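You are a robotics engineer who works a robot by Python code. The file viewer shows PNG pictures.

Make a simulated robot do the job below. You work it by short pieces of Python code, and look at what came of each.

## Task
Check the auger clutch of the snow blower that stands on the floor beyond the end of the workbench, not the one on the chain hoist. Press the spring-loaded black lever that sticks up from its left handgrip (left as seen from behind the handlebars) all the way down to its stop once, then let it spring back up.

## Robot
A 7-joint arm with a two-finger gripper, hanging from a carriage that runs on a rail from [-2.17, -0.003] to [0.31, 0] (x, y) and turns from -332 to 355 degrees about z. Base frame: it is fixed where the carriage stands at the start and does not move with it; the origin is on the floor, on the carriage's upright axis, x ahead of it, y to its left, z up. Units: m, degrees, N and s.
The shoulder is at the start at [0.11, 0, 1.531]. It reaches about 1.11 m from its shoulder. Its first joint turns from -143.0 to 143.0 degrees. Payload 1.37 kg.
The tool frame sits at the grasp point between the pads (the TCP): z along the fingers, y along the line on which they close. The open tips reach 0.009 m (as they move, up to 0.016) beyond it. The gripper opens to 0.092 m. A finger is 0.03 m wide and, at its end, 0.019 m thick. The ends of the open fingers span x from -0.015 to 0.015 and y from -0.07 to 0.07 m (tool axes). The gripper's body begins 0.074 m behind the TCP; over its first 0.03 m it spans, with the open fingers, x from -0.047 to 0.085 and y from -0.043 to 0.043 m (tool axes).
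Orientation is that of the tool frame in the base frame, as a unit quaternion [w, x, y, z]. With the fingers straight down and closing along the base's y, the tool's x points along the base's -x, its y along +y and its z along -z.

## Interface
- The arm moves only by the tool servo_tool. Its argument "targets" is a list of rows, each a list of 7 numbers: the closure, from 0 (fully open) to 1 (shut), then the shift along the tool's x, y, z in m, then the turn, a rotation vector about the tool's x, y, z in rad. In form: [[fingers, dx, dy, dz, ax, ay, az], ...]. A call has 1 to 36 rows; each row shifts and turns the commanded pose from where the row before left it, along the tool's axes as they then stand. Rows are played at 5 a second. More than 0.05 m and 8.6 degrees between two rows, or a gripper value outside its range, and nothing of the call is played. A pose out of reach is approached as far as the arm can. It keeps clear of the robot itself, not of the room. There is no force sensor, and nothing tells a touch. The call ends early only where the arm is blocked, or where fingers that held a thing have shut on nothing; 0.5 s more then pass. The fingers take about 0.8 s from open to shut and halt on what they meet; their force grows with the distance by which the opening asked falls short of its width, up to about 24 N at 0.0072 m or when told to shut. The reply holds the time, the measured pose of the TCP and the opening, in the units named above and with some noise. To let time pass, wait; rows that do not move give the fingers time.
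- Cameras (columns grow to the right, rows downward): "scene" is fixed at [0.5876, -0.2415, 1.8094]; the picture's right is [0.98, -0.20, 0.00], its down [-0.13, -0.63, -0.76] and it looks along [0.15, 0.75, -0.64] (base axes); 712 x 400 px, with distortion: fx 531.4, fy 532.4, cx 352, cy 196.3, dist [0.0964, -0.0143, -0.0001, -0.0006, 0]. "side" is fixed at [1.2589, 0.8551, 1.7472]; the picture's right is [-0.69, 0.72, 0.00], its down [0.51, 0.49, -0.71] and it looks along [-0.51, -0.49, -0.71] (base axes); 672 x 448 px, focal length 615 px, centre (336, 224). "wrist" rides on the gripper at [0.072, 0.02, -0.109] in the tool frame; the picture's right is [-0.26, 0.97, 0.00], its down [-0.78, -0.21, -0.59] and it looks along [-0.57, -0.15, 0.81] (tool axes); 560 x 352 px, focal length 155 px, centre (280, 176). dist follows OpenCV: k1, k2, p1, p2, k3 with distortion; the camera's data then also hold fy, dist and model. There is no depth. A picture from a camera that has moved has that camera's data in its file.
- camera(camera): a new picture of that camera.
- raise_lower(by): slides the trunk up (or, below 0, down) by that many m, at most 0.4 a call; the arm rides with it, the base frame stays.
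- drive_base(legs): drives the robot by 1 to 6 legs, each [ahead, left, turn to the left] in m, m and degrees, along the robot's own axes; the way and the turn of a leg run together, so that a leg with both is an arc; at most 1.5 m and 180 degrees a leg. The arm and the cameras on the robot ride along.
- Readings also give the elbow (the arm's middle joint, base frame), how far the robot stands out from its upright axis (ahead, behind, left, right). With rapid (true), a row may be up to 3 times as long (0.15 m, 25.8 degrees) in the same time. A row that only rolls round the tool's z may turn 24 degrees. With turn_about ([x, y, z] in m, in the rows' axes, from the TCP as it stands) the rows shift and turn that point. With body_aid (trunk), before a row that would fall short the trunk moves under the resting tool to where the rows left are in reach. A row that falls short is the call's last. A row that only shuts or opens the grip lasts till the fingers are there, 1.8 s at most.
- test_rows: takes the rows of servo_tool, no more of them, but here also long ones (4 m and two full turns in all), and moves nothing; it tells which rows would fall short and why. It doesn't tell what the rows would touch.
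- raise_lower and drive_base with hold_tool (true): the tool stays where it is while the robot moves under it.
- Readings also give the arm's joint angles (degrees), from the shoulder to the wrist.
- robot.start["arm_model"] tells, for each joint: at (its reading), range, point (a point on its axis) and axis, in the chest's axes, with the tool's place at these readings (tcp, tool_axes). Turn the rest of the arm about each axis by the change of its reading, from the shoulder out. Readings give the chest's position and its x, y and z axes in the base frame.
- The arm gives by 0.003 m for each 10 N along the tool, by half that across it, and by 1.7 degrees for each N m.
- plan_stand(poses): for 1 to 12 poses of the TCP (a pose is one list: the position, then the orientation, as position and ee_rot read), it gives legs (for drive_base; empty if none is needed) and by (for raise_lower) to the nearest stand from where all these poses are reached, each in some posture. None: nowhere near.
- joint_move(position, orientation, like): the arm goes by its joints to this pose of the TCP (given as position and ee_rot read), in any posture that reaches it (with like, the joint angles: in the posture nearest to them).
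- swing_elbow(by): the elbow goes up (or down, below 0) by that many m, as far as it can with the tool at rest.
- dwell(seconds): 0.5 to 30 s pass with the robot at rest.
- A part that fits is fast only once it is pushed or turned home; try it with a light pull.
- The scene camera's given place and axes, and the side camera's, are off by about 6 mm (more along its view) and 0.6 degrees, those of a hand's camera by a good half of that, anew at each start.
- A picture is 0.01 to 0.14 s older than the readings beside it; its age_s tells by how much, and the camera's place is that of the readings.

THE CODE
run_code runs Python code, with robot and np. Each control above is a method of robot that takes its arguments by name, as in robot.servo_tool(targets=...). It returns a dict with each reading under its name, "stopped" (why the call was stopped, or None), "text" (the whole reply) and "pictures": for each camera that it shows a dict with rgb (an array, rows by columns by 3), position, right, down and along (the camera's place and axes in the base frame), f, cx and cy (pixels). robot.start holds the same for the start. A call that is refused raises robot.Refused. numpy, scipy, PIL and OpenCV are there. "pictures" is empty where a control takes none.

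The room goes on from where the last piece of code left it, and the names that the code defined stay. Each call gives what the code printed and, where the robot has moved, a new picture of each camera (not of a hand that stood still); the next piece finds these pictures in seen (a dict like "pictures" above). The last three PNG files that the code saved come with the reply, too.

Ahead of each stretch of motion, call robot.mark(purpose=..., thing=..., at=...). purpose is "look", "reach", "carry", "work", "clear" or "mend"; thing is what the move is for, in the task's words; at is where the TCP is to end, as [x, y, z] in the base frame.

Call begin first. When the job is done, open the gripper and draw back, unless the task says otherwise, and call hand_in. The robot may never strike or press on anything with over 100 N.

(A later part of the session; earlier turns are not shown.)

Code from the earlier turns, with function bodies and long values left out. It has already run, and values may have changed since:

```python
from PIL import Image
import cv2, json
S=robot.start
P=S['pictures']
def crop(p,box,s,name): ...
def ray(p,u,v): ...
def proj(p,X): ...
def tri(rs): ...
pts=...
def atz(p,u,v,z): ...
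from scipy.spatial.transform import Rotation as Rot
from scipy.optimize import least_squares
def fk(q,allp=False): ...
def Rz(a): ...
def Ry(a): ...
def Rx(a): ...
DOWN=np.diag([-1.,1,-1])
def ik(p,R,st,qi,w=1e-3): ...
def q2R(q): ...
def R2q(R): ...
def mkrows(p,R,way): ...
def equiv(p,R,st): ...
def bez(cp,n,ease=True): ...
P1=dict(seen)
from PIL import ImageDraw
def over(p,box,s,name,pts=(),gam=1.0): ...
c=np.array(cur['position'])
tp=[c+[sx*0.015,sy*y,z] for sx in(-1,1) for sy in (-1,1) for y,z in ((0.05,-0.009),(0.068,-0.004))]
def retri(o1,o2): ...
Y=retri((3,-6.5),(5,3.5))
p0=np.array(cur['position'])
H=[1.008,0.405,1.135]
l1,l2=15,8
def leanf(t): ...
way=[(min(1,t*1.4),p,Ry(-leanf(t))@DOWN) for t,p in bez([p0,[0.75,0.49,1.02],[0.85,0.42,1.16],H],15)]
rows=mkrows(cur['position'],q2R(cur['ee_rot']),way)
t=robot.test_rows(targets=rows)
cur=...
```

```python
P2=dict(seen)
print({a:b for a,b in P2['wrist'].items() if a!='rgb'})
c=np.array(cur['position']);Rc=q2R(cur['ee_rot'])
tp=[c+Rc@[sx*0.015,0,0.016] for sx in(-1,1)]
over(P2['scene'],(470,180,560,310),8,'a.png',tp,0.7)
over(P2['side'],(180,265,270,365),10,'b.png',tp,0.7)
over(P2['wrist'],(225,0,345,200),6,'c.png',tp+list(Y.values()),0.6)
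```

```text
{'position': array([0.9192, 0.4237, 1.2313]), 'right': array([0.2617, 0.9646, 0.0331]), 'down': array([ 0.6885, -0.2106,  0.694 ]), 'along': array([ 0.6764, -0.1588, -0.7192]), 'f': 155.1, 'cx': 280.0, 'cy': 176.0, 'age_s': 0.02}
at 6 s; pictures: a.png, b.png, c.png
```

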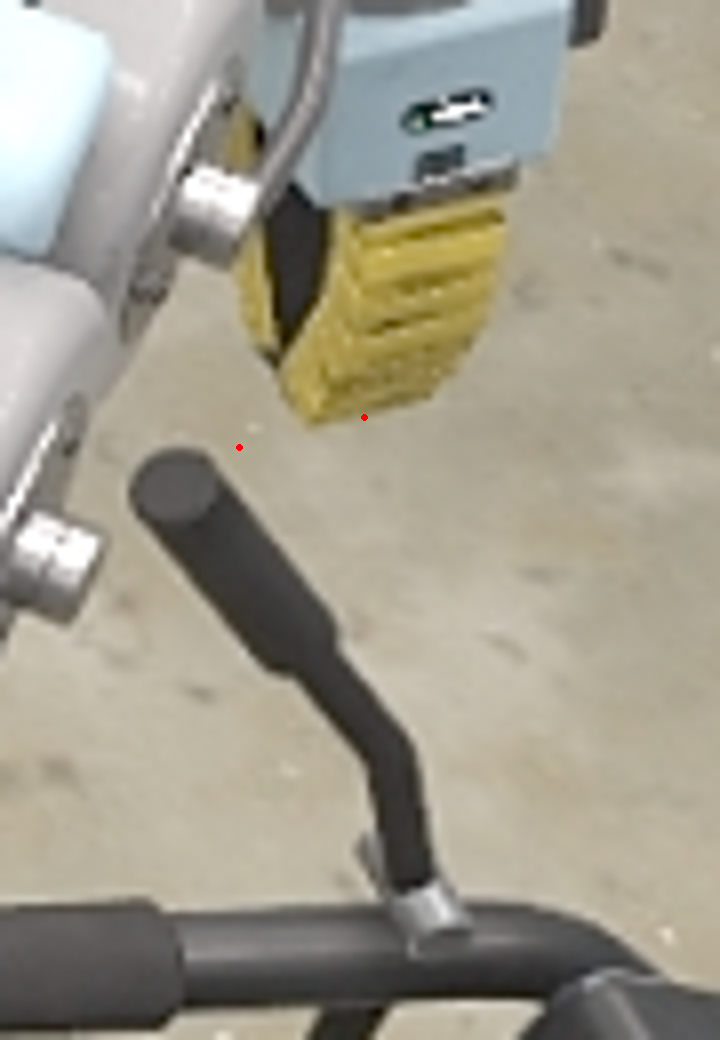

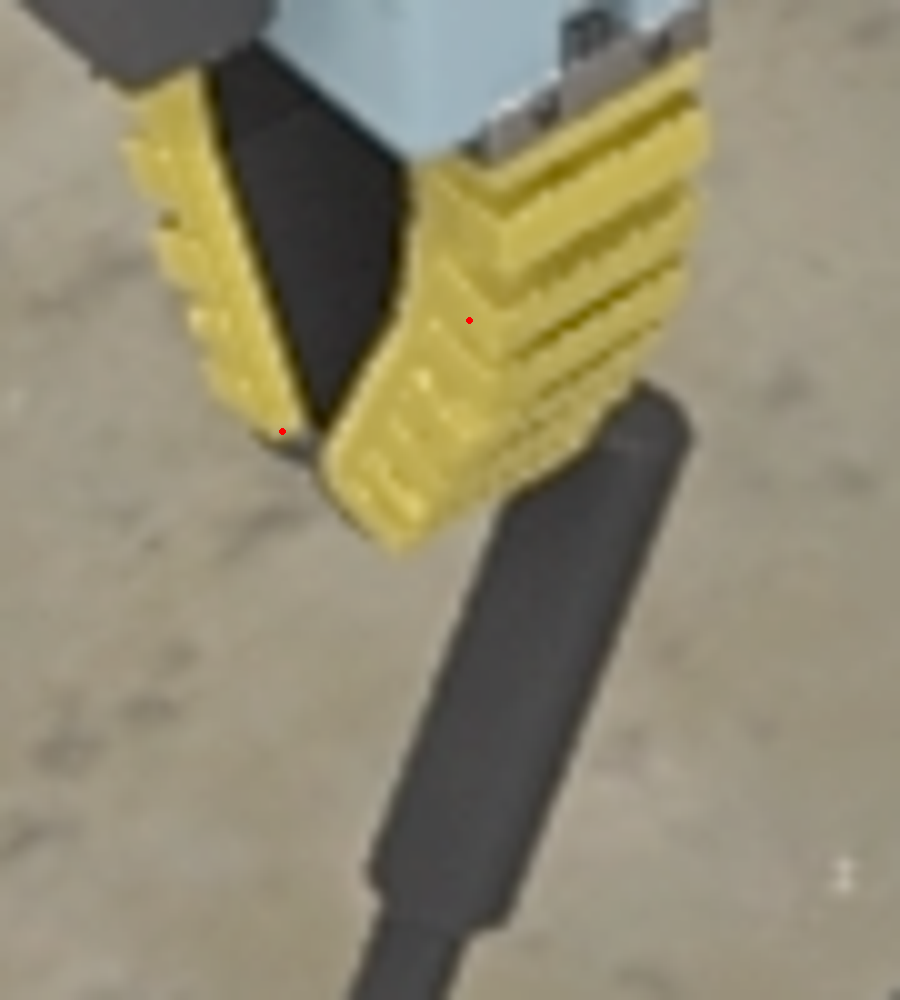

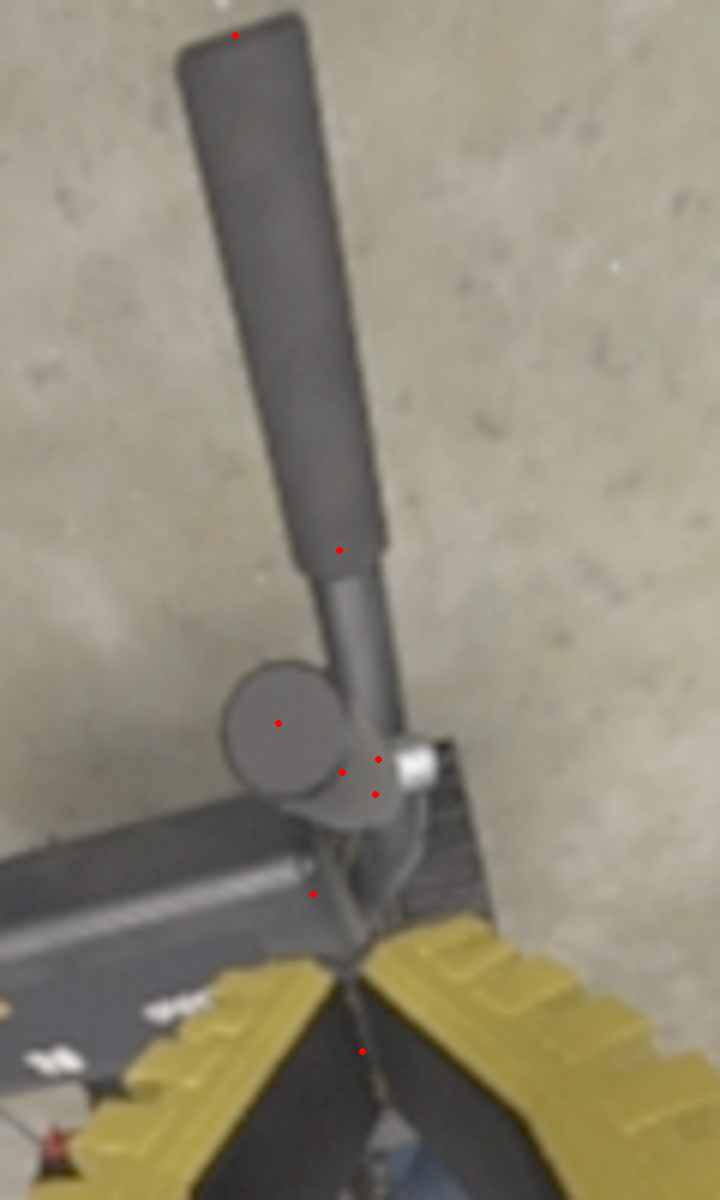

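```python
def wpx(x,y):return 225+x/6-.5,y/6-.5
for n,xy in {'notch':(347,962),'R':(470,913),'L':(222,966),'Rin':(385,935),'Lin':(310,957)}.items():
    o,d=ray(P2['wrist'],*wpx(*xy));o=Rc.T@(o-c);d=Rc.T@d
    print(n,o+d*(0.015-o[0])/d[0])
for z in (0.008,0.012):
    print(z,'scene',np.array([470+315/8-.5,180+426/8-.5])-proj(P2['scene'],c+Rc@[0.015,-0.018,z]),
      'side',np.array([180+402/10-.5,265+552/10-.5])-proj(P2['side'],c+Rc@[-0.015,0.018,z]),np.array([180+312/10-.5,265+462/10-.5])-proj(P2['side'],c+Rc@[-0.015,0,z-0.006]))
o1=(4,-7);o2=(4.5,4)
for k,w in {'tip':(287,730),'gend':(240,33),'sleeve':(352,778),'pivot':(385,765)}.items():
    a,b=pts[k]
    print(k,*tri([ray(P['scene'],420+a[0]/6-.5-o1[0],220+a[1]/6-.5-o1[1]),ray(P['side'],170+b[0]/6-.5-o2[0],285+b[1]/6-.5-o2[1]),ray(P2['wrist'],*wpx(*w))]))
for k,w in (('tip',96/6),('gend',118/6)):
    print(k,'dia',w/615.4*((Y[k]-P['side']['position'])@P['side']['along']))
```

```text
notch [ 0.015   0.005  -0.0063]
R [ 0.015   0.0218 -0.0011]
L [ 0.015  -0.0129  0.0006]
Rin [ 0.015   0.0103 -0.0016]
Lin [ 0.015  -0.0001 -0.0027]
0.008 scene [ 5.2705 -6.454 ] side [3.3072 8.4271] [ 3.3198 10.6879]
0.012 scene [ 5.3683 -7.966 ] side [3.2368 6.2509] [3.2209 8.4896]
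tip [0.9798 0.4035 1.0874] [np.float64(0.0030299738522258494), np.float64(0.0017314065393574762), np.float64(0.0018854096496595672)]
gend [0.8941 0.4178 0.9028] [np.float64(0.0035417599823670673), np.float64(0.0031252657678006307), np.float64(0.0012859160453479563)]
sleeve [1.0237 0.4056 1.022 ] [np.float64(0.0030462115591143504), np.float64(0.0015723619833233205), np.float64(0.002386978417752366)]
pivot [1.0793 0.4093 0.9087] [np.float64(0.003988939550513306), np.float64(0.0020056080190258606), np.float64(0.0029073273885870943)]
tip dia 0.0215740841651215
gend dia 0.03181682555060383
at 6 s; pictures: none, as the robot has not moved
```

```python
def adj(p,e):
    q=dict(p);B=np.array([p['right'],p['down'],p['along']]).T
    q['position']=np.array(p['position'])+B@e[:3];B2=B@Rot.from_rotvec(e[3:]).as_matrix()
    q['right'],q['down'],q['along']=B2.T;return q
keys=list(pts)
wobs={'tip':(287,730),'gend':(241,38),'sleeve':(352,778),'pivot':(385,765),'gfront':(340,552)}
c0=np.array(S['position']);c1=np.array([0.5692,0.5287,1.0009])
def res(v):
    sc=adj(P['scene'],v[0:6]);sd=adj(P['side'],v[6:12]);wr=adj(P2['wrist'],v[12:18])
    hw,zc,zn,oy,oz=v[18:23];Z=v[23:].reshape(-1,3);r=[]
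    for k,x in zip(keys,Z):
        a,b=pts[k];s=0.5 if k=='tip' else 1.0
        r+=list((proj(sc,x)-[420+a[0]/6-.5,220+a[1]/6-.5])/s)+list((proj(sd,x)-[170+b[0]/6-.5,285+b[1]/6-.5])/s)
        if k in wobs:r+=list((proj(wr,x)-wpx(*wobs[k]))/s)
    T=lambda x:c+Rc@np.array(x)
    r+=list(proj(wr,T([.015,0,zn]))-wpx(347,962))+list(proj(wr,T([.015,hw,zc]))-wpx(470,913))+list(proj(wr,T([.015,-hw,zc]))-wpx(222,966))
    r+=list(proj(sc,T([.015,-hw,zc]))-[470+315/8-.5,180+426/8-.5])+list(proj(sc,T([-.015,-hw,zc]))-[470+432/8-.5,180+398/8-.5])+list(proj(sc,T([.015,0,zn]))-[470+273/8-.5,180+368/8-.5])
    r+=list(proj(sd,T([-.015,hw,zc]))-[180+40.2-.5,265+55.2-.5])+list(proj(sd,T([-.015,0,zn]))-[180+31.2-.5,265+46.2-.5])+list(proj(sd,T([-.015,-hw,zc]))-[180+21.5-.5,265+40-.5])
    r+=list((proj(sc,c0+[0,-oy,-oz])-[107.5,307.5])/1.5)+list((proj(sc,c1+[0,-oy,-oz])-[235+40.8-.5,200+81.2-.5])/1.5)
    r+=list((proj(sd,c1+[.015,oy,-oz])-[435+81.5-.5,180+86.8-.5])/1.5)+list((proj(sd,c1+[.015,-oy,-oz])-[435+9.7-.5,180+44.5-.5])/1.5)
    r+=list((proj(sd,c0+[.015,oy,-oz])-[510+570/6-.5,60+700/6-.5])/1.5)+list((proj(sd,c0+[.015,-oy,-oz])-[510+166/6-.5,60+510/6-.5])/1.5)
    sg=np.r_[[.004,.004,.008],[.007]*3]
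    r+=list(v[0:6]/sg)+list(v[6:12]/sg)+list(v[12:18]/sg/0.6)+[(hw-.018)/.003,(zc-.009)/.005,(zn-.003)/.005,(oy-.069)/.002,(oz-.002)/.004]
    return np.array(r)
v0=np.r_[np.zeros(18),.018,.009,.003,.069,.002,np.array([Y[k] for k in keys]).ravel()]
f=least_squares(res,v0,x_scale=0.005);v=f.x
print(f.cost,np.abs(f.fun).max());print(v[:18].reshape(3,6));print(v[18:23])
Z=dict(zip(keys,v[23:].reshape(-1,3)))
for k in Z:print(k,Z[k],Z[k]-Z['pivot'])
CS=adj(P['scene'],v[0:6]);CD=adj(P['side'],v[6:12]);EW=v[12:18].copy()
for k,(x,y) in {'pivot':(148,553),'tip':(243,70),'gend':(567,322),'gfront':(328,492)}.items():
    R=atz(CD,x/5-.5,130+y/5-.5,Z[k][2]);d=Z[k]-R
    print(k,R,d,(R+Z[k])/2)
```

```text
12.729310743345135 1.7615755769195138
[[-0.0019  0.0024  0.0012 -0.0095 -0.0047 -0.001 ]
 [-0.0018 -0.0041  0.0067  0.0062 -0.0023  0.0084]
 [-0.0042 -0.0028 -0.0006  0.001  -0.0018 -0.    ]]
[ 0.0183  0.0078  0.0039  0.0703 -0.0013]
tip [0.9758 0.4011 1.0913] [-0.0988 -0.0049  0.1764]
sleeve [1.0192 0.403  1.0268] [-0.0554 -0.0031  0.1119]
bend [1.055  0.4053 0.976 ] [-0.0196 -0.0008  0.0611]
pivot [1.0746 0.4061 0.9149] [0. 0. 0.]
gend [0.8925 0.4153 0.909 ] [-0.1821  0.0092 -0.0059]
gfront [1.0075 0.4094 0.8976] [-0.0671  0.0034 -0.0173]
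pivot [ 1.0746 -0.1309  0.9149] [-0.     0.537  0.   ] [1.0746 0.1376 0.9149]
tip [ 0.9767 -0.1228  1.0913] [-0.0009  0.5239  0.    ] [0.9763 0.1392 1.0913]
gend [ 0.8922 -0.1371  0.909 ] [0.0003 0.5524 0.    ] [0.8923 0.1391 0.909 ]
gfront [ 1.0063 -0.1312  0.8976] [0.0011 0.5407 0.    ] [1.0069 0.1391 0.8976]
at 6 s; pictures: none, as the robot has not moved
```

```python
PV=Z['pivot'].copy();u=Z['tip']-Z['sleeve'];u/=np.linalg.norm(u);n=np.array([u[2],0,-u[0]]);n/=np.linalg.norm(n)
C0=Z['tip']-0.026*u+0.011*n
E=np.array([0.015,0,0.005])
def arc(th,dy=0.003):
    R=Ry(-(8-6*np.clip(th/50,0,1)))@DOWN
    p=PV+Ry(-th)@(C0-PV)+[0,dy*np.clip(th/52,0,1.2),0]-R@E
    return (1,p,R)
R8=Ry(-8)@DOWN;a0=arc(0)[1]
way=[(1,[1.011,0.403,1.122],R8),(1,[1.015,0.402,1.108],R8),(1,[1.0165,0.402,1.094],R8)]+[arc(t) for t in (0,3,6.5,10.5,15,19.5,24,28.5,33,37,40,42)]
rows=mkrows(cur['position'],q2R(cur['ee_rot']),way)
print(a0,way[-1][1],arc(54)[1])
t=robot.test_rows(targets=mkrows(cur['position'],q2R(cur['ee_rot']),way+[arc(50),arc(60)]));print(t['text'])
if 'every row' in t['text']:
    robot.mark(purpose="work",thing="black lever on the snow blower's left handgrip",at=[float(x) for x in way[-1][1]])
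    cur=robot.servo_tool(targets=rows);print(cur['text'])
```

```text
[1.0136 0.4018 1.083 ] [0.9257 0.4042 0.99  ] [0.915  0.4049 0.9543]
every row is in reach
time_s: 8.9
position: [0.9258, 0.4061, 0.9972]
ee_rot: [0.025, -0.003, 1.0, 0.001]
finger_gap: 0.0
joint angles: [9.3, 27.7, -32.2, -0.2, -8.6, -28.1, 55.2]
elbow: [0.788, 0.2247, 1.3155]
joints allow a turn about the tool's z of: [130.0, -220.0]
trunk travel left (down, up): [-0.363, 0.218]
robot x, y, heading: [0.3062, 0.0003, -0.5]
stands out: [0.675, 0.14, 0.473, 0.1]
chest position: [0.3073, 0.0002, 1.4444]
chest axes: [[1.0, 0.0, 0.0006], [0.0, 1.0, 0.0], [-0.0006, 0.0, 1.0]]
at 9 s; pictures: scene, wrist, side
```

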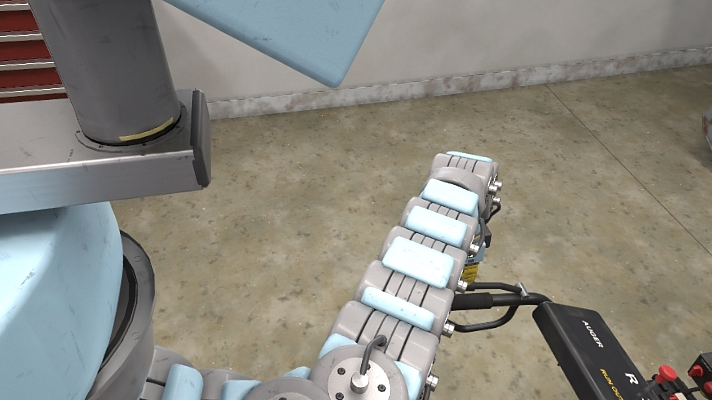

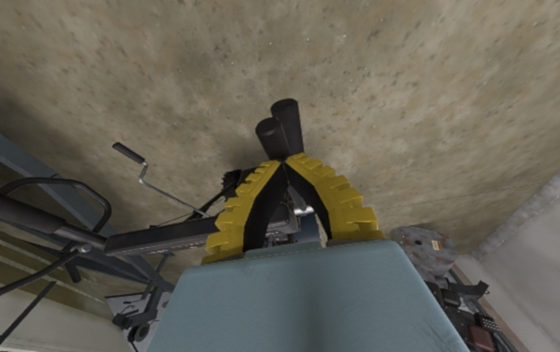

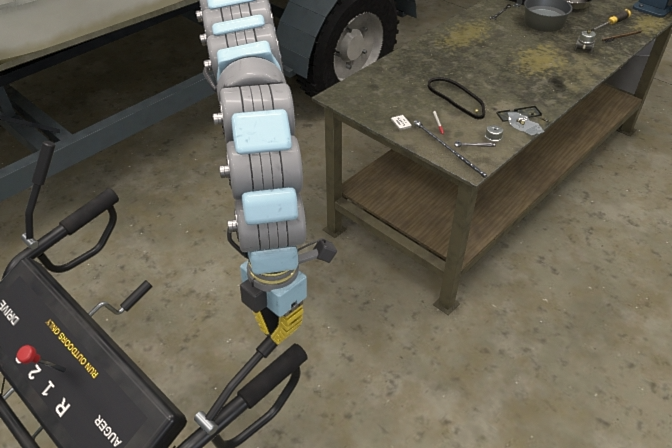

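```python
P3=dict(seen);cmd=way[-1]
def show(Pn,cur,th):
    L=[PV+Ry(-th)@(Z[k]-PV) for k in ('tip','sleeve','bend','pivot')]+[Z['gend'],Z['gfront']]
    over(dict(CS,rgb=Pn['scene']['rgb']),(420,240,560,345),7,'a.png',L,0.7)
    over(dict(CD,rgb=Pn['side']['rgb']),(185,305,325,448),7,'b.png',L,0.7)
    over(adj(Pn['wrist'],EW),(235,85,335,185),8,'c.png',L,0.55)
show(P3,cur,39.5)
```

```text
at 9 s; pictures: a.png, b.png, c.png
```

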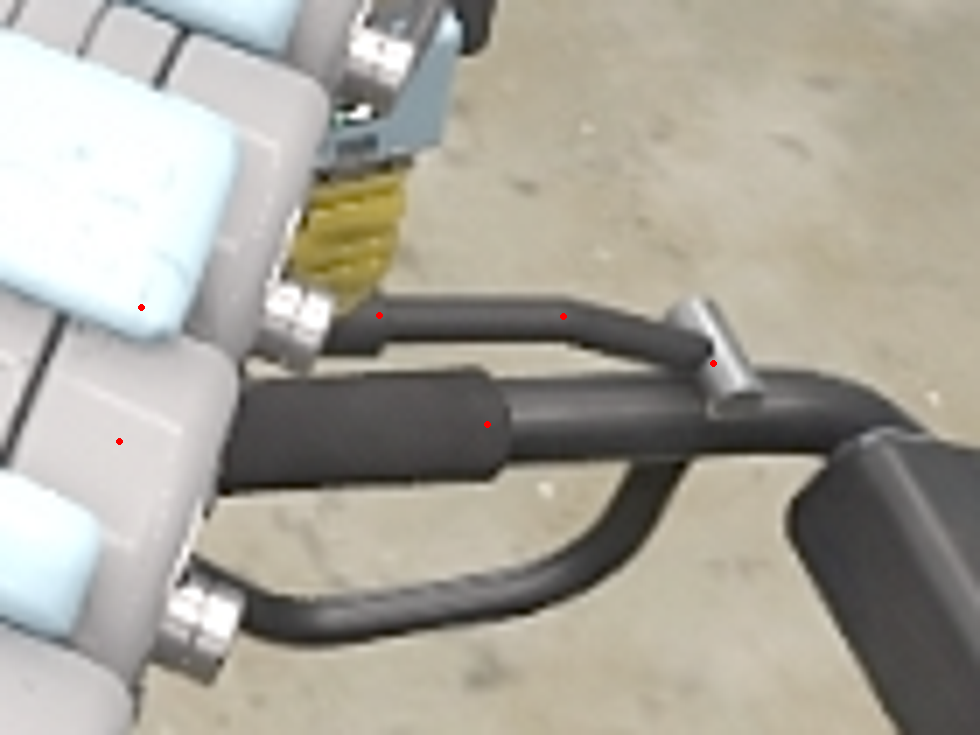

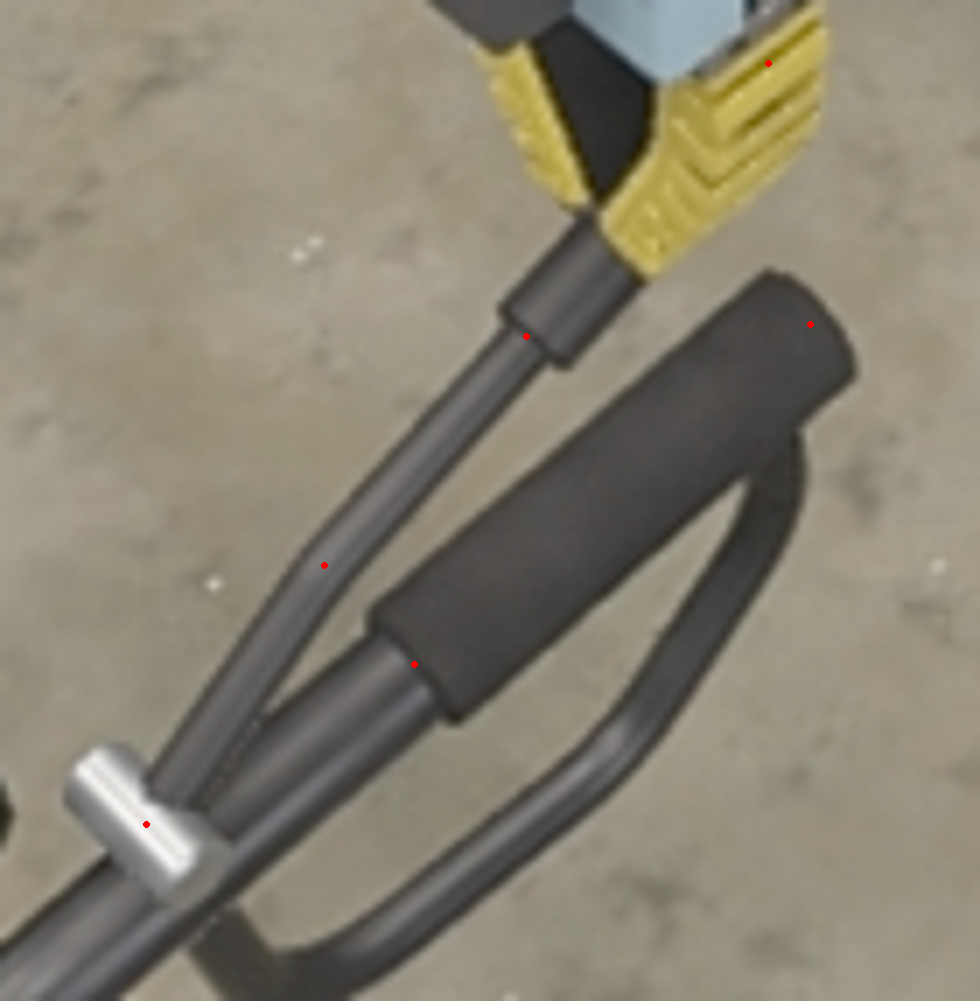

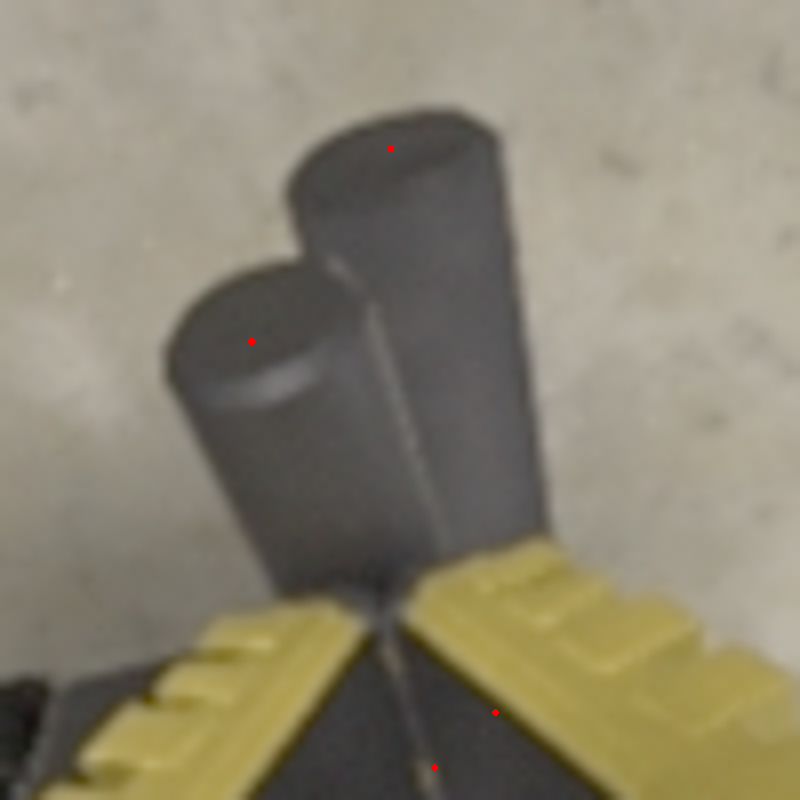

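```python
def ang(cur):
    e=np.array(cur['position'])+q2R(cur['ee_rot'])@E-PV;d=C0-PV
    return np.degrees(np.arctan2(d[2],-d[0])-np.arctan2(e[2],-e[0]))
def press(ths):
    global cmd,cur
    way=[arc(t) for t in ths]
    for w in way:w[1][1]=0.404
    robot.mark(purpose="work",thing="black lever on the snow blower's left handgrip",at=[float(x) for x in way[-1][1]])
    cur=robot.servo_tool(targets=mkrows(cmd[1],cmd[2],way));cmd=way[-1]
    print(cur['stopped'],cur['position'],cur['ee_rot'],cur['finger_gap'],'aim',cmd[1],'lag',np.array(cur['position'])-cmd[1],'angle',ang(cur),cur['joint angles'])
print(ang(cur))
press([44.5,47.5,50,52,53])
show(cur['pictures'] if len(cur['pictures'])==3 else {k:robot.camera(camera=k)['pictures'][k] for k in ('scene','side','wrist')},cur,ang(cur))
```

```text
39.88886671626293
stopped in row 4: the arm was blocked; the commanded pose is now the measured one [0.9259, 0.4049, 0.9934] [0.019, -0.002, 1.0, -0.001] 0.0 aim [0.9156 0.404  0.9573] lag [0.0103 0.0009 0.0361] angle 40.93466634466019 [9.0, 27.6, -32.0, -0.3, -8.5, -28.2, 55.2]
at 11 s; pictures: scene, wrist, side, a.png, b.png, c.png
```

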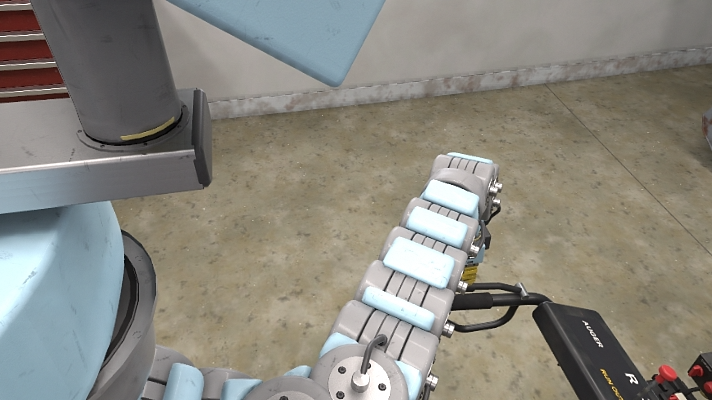

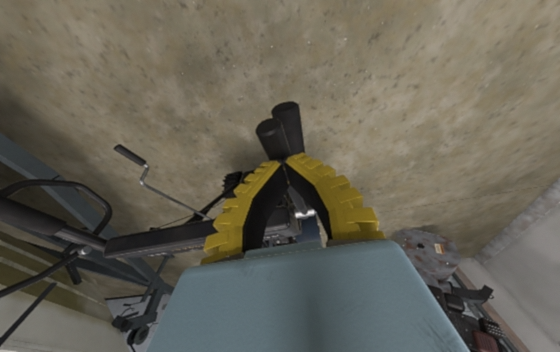

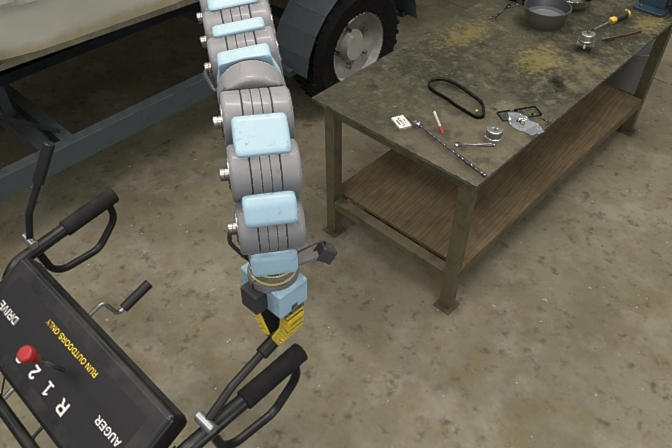

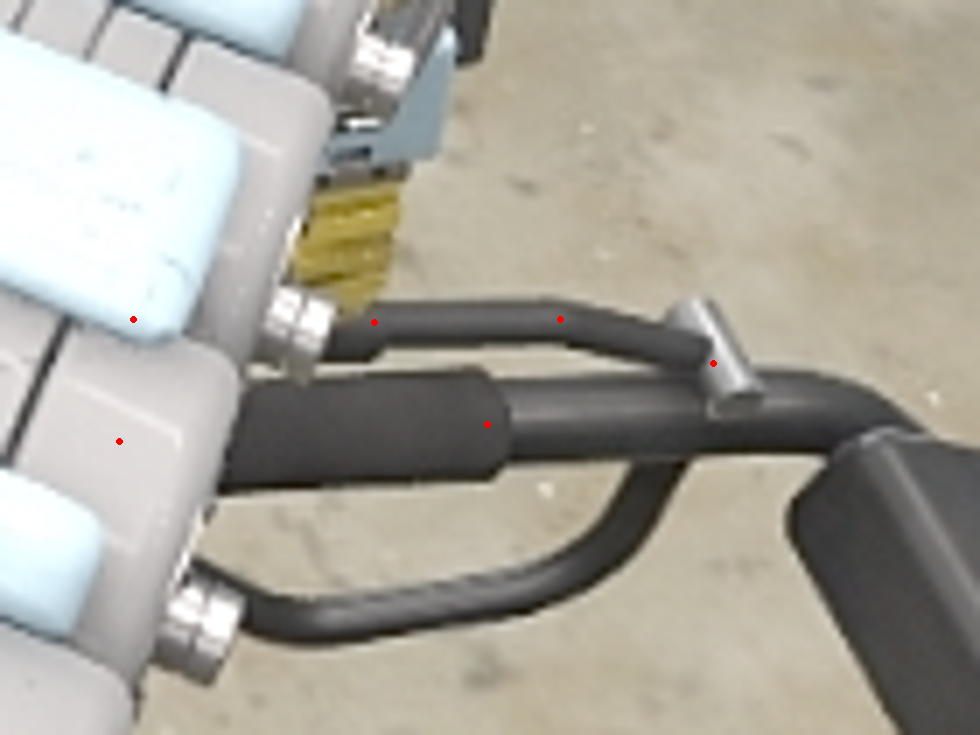

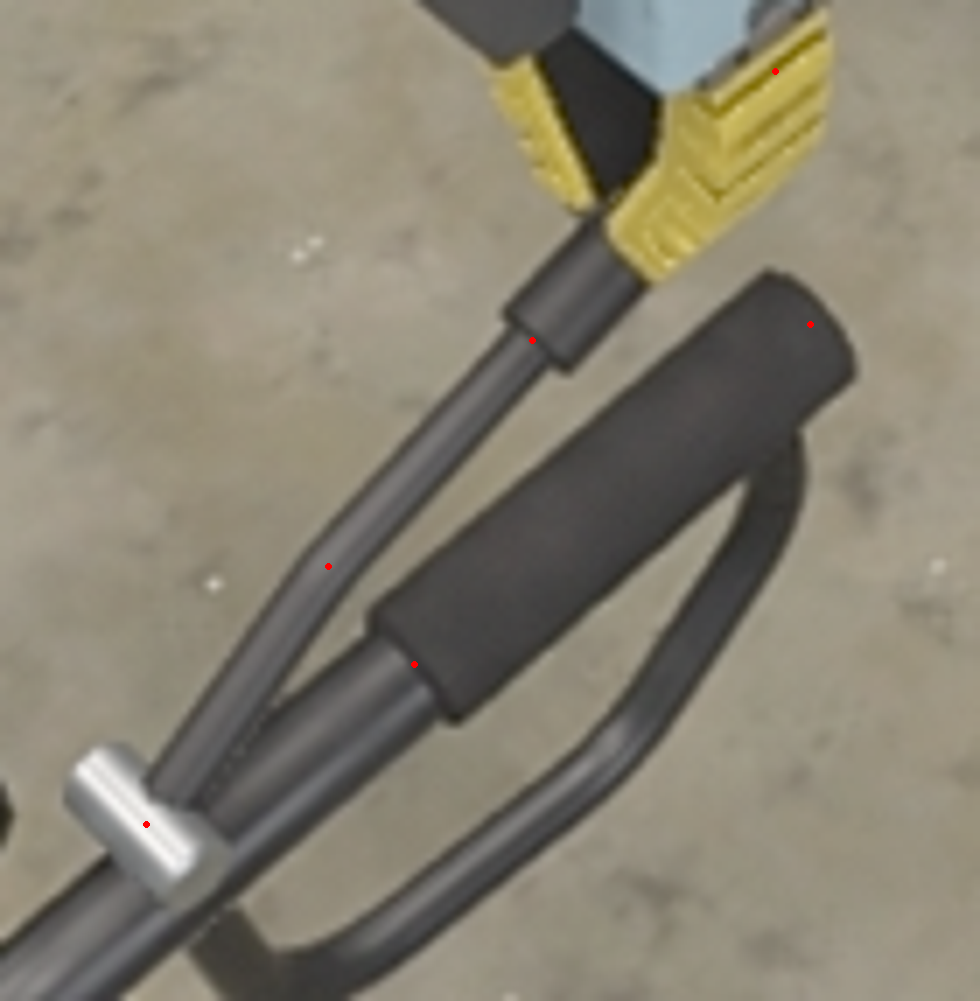

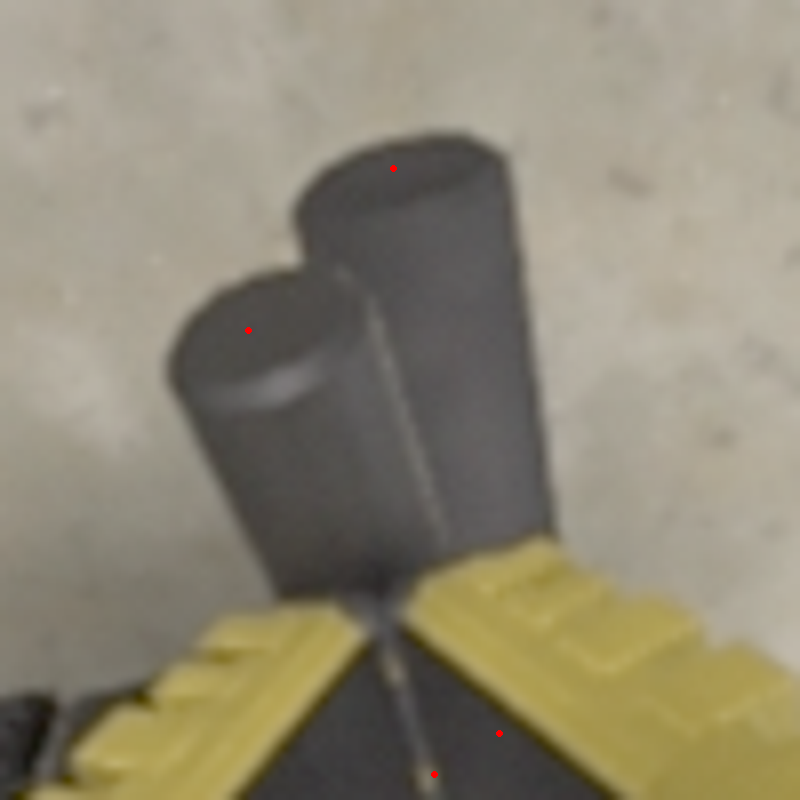

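```python
P4=dict(seen);print(cur['text'])
for i in range(3):
    r=robot.camera(camera='wrist');w=r['pictures']['wrist'];print(w['position'],w['along'],r.get('position'))
print(P3['wrist']['position'],P3['wrist']['along'])
way=[arc(t) for t in (44,47,50,53,56)]
print(robot.test_rows(targets=mkrows(cur['position'],q2R(cur['ee_rot']),way))['text'])
def shift(a,b,box):
    g=lambda p:cv2.cvtColor(p['rgb'],cv2.COLOR_RGB2GRAY).astype(np.float32).clip(0,85)[box[1]:box[3],box[0]:box[2]]
    return cv2.findTransformECC(g(a),g(b),np.eye(2,3,dtype=np.float32),cv2.MOTION_TRANSLATION)[1][:,2]
print('grip',shift(P['side'],P3['side'],(280,350,315,420)),shift(P['side'],P4['side'],(280,350,315,420)))
print('lever',shift(P3['side'],P4['side'],(245,342,270,364)))
```

```text
time_s: 10.6
position: [0.9259, 0.4049, 0.9934]
ee_rot: [0.019, -0.002, 1.0, -0.001]
finger_gap: 0.0
joint angles: [9.0, 27.6, -32.0, -0.3, -8.5, -28.2, 55.2]
elbow: [0.7865, 0.2274, 1.3111]
joints allow a turn about the tool's z of: [130.0, -220.0]
trunk travel left (down, up): [-0.361, 0.22]
robot x, y, heading: [0.3062, 0.0003, -0.5]
stands out: [0.676, 0.139, 0.473, 0.1]
chest position: [0.307, 0.0007, 1.4431]
chest axes: [[1.0, 0.0002, 0.0013], [-0.0002, 1.0, 0.0005], [-0.0013, -0.0005, 1.0]]
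stopped in row 4: the arm was blocked; the commanded pose is now the measured one
[0.849  0.4252 1.0997] [ 0.603  -0.1521 -0.7831] None
[0.849  0.4252 1.0997] [ 0.603  -0.1521 -0.7831] None
[0.849  0.4252 1.0997] [ 0.603  -0.1521 -0.7831] None
[0.849  0.4248 1.103 ] [ 0.6103 -0.1501 -0.7778]
every row is in reach
grip [-0.0568 -0.1236] [-0.0762 -0.1701]
lever [0.7507 0.2857]
at 11 s; pictures: scene, wrist, side
```

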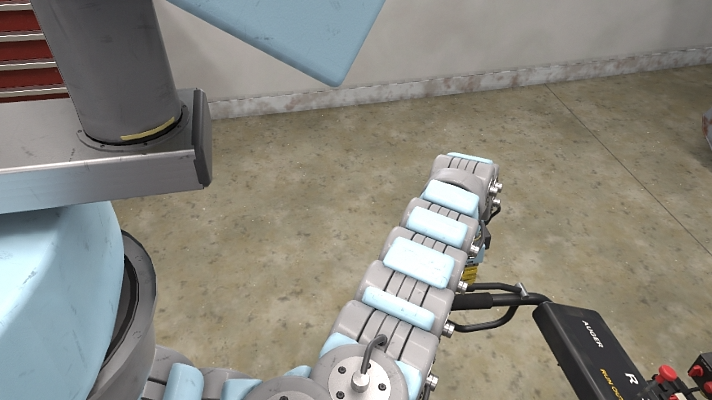

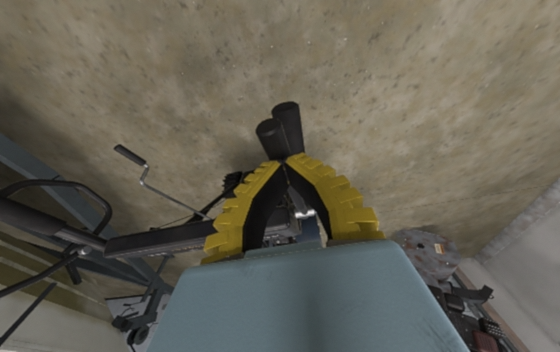

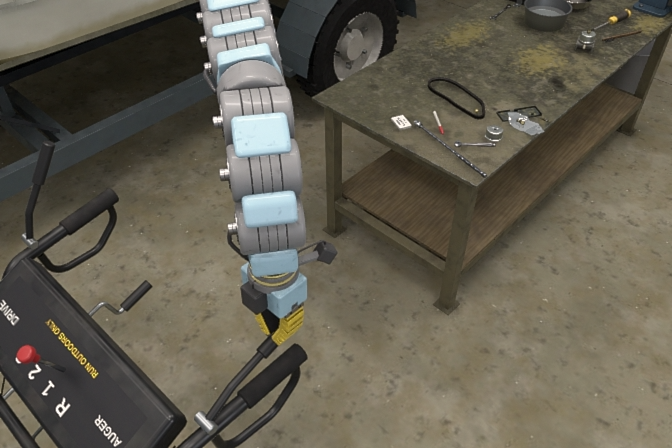

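```python
way=[arc(t) for t in (39.5,37.5,35.5)]
robot.mark(purpose="clear",thing="black lever on the snow blower's left handgrip",at=[float(x) for x in way[-1][1]])
cur=robot.servo_tool(targets=mkrows(cur['position'],q2R(cur['ee_rot']),way));cmd=way[-1]
print(cur['text']);print('aim',cmd[1],'lag',np.array(cur['position'])-cmd[1],ang(cur))
P5={k:robot.camera(camera=k)['pictures'][k] for k in ('scene','side','wrist')}
show(P5,cur,ang(cur))
```

```text
time_s: 11.5
position: [0.9313, 0.4054, 1.0072]
ee_rot: [0.03, 0.001, 1.0, -0.002]
finger_gap: 0.0
joint angles: [9.4, 28.0, -32.2, 0.0, -8.4, -28.5, 55.6]
elbow: [0.7925, 0.2282, 1.3189]
joints allow a turn about the tool's z of: [130.0, -220.0]
trunk travel left (down, up): [-0.361, 0.22]
robot x, y, heading: [0.3062, 0.0003, -0.5]
stands out: [0.679, 0.14, 0.473, 0.1]
chest position: [0.3084, 0.0023, 1.4443]
chest axes: [[1.0, 0.0, 0.0006], [0.0, 1.0, 0.0005], [-0.0006, -0.0005, 1.0]]
aim [0.9345 0.4038 1.0083] lag [-0.0032  0.0016 -0.0011] 36.297111125185396
at 12 s; pictures: scene, wrist, side, a.png, b.png, c.png
```

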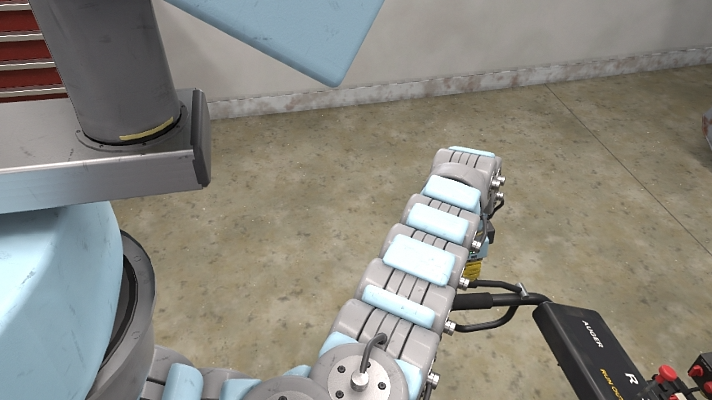

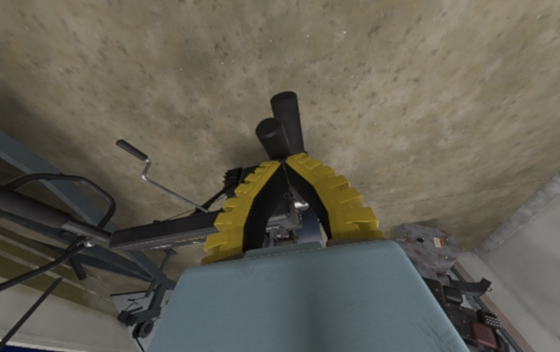

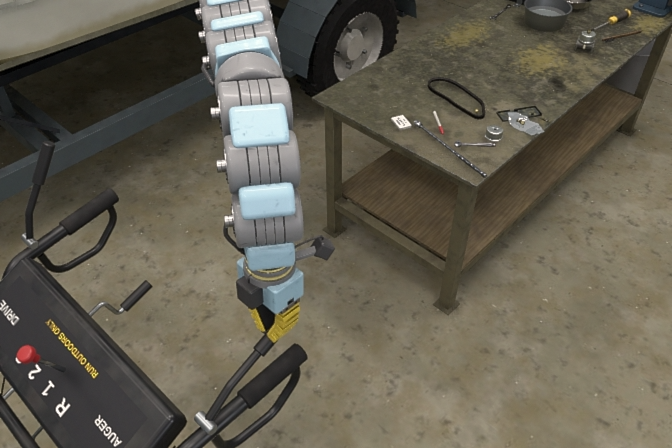

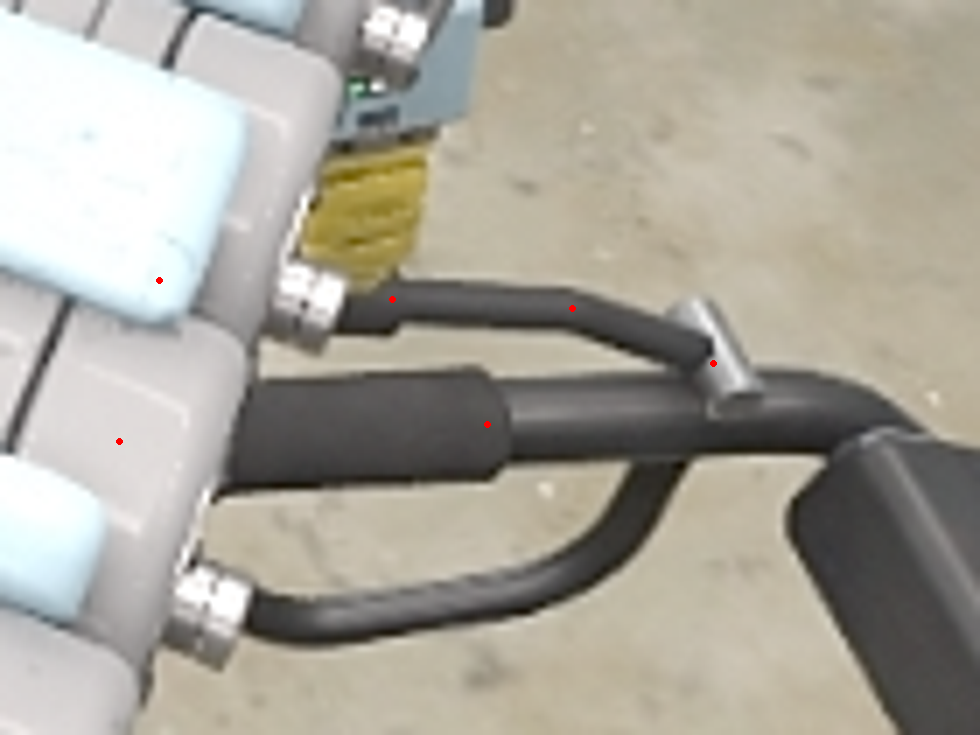

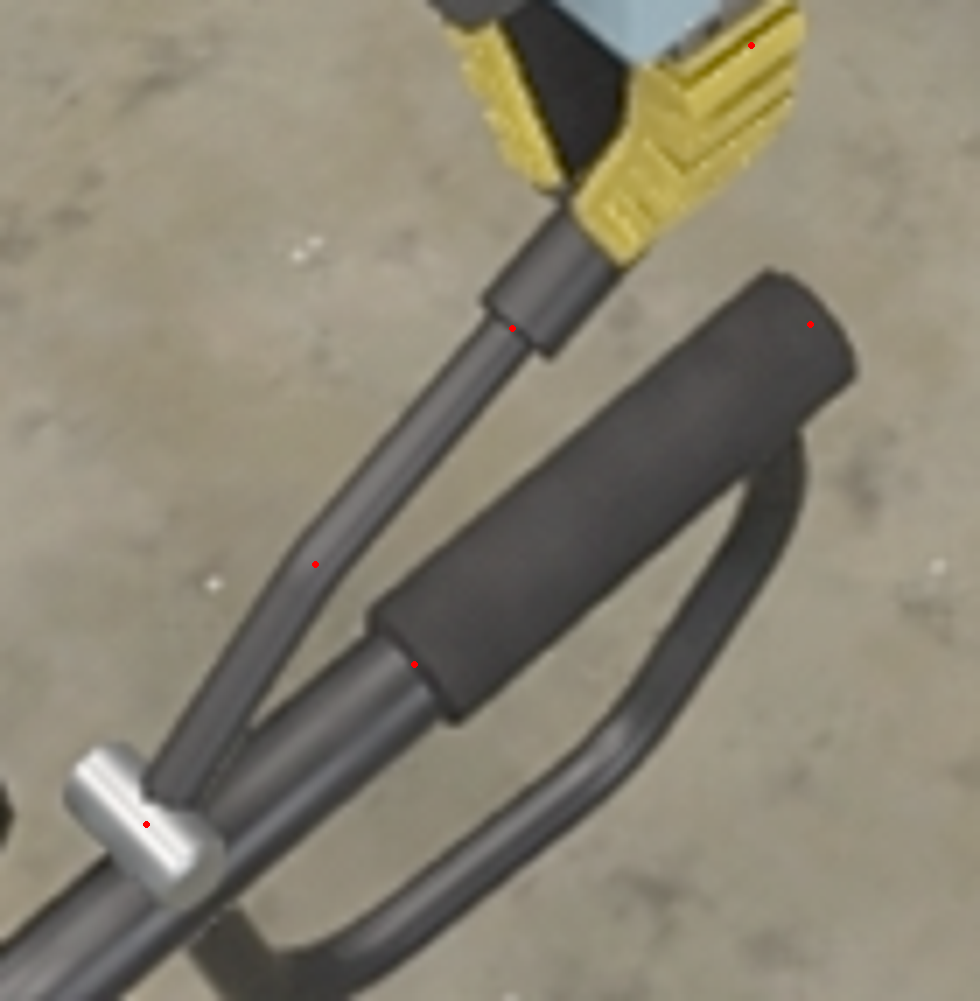

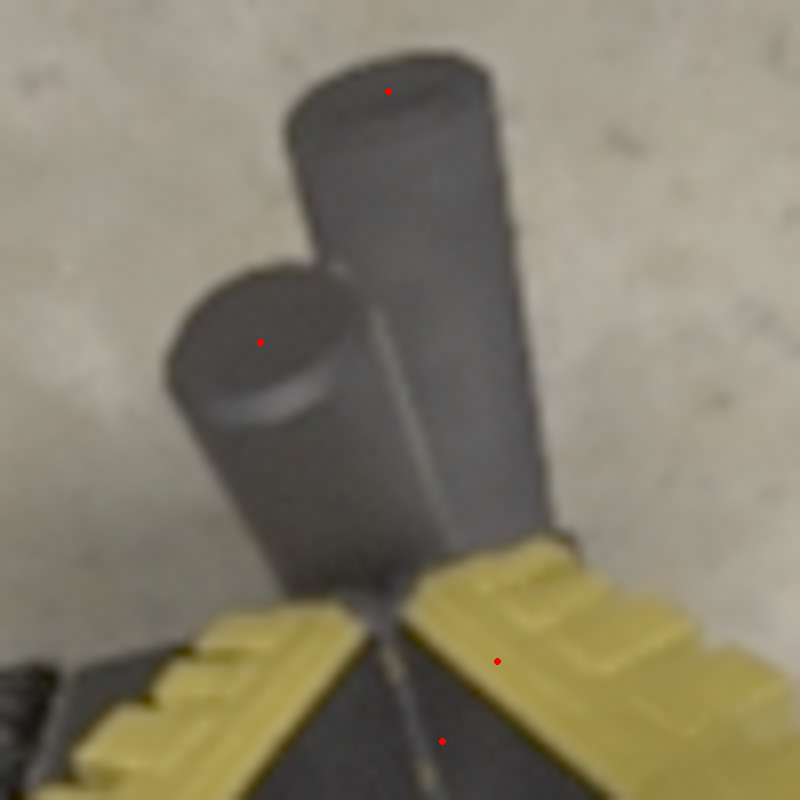

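```python
log=[]
def step(ths):
    press(ths);A=np.array(cur['chest axes']);print('   tilt',A[0,2],A[1,2],cur['trunk travel left (down, up)'])
    pic={k:robot.camera(camera=k)['pictures'][k] for k in ('scene','side','wrist')}
    log.append((ths[-1],ang(cur),cur,pic))
step([38,40.5,42.5,43.5])
th=43.5
while cur['stopped'] is None and th-ang(cur)<4.5 and th<60:
    step([th+1.5,th+2.5]);th+=2.5
for t,a,_,pic in log:
    try:print(t,a,shift(P4['side'],pic['side'],(245,342,270,364)))
    except Exception as e:print(t,a,'no match')
show(log[-1][3],cur,ang(cur))
```

```text
None [0.9257, 0.4045, 0.9928] [0.027, 0.003, 1.0, 0.0] 0.0005 aim [0.924  0.404  0.9857] lag [0.0017 0.0005 0.0071] angle 41.19357336729089 [10.0, 27.7, -32.7, -0.6, -9.0, -27.7, 56.4]
   tilt 0.0021 0.0007 [-0.361, 0.22]
None [0.9266, 0.4048, 0.9894] [0.022, -0.002, 1.0, -0.002] 0.0036 aim [0.9213 0.404  0.9783] lag [0.0053 0.0008 0.0111] angle 42.04845698236344 [9.0, 27.5, -32.0, -0.5, -8.9, -27.9, 55.5]
   tilt 0.0029 0.0009 [-0.361, 0.22]
stopped in row 2: the arm was blocked; the commanded pose is now the measured one [0.9252, 0.4053, 0.9905] [0.021, 0.0, 1.0, 0.001] 0.0007 aim [0.919  0.404  0.9709] lag [0.0062 0.0013 0.0196] angle 41.891000693692 [9.6, 27.5, -32.3, -0.4, -8.6, -28.0, 55.4]
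   tilt 0.0017 0.0007 [-0.361, 0.22]
43.5 41.19357336729089 [ 0.0204 -0.0258]
46.0 42.04845698236344 [ 0.0442 -0.0231]
48.5 41.891000693692 [ 0.0292 -0.0154]
at 14 s; pictures: scene, wrist, side, a.png, b.png, c.png
```

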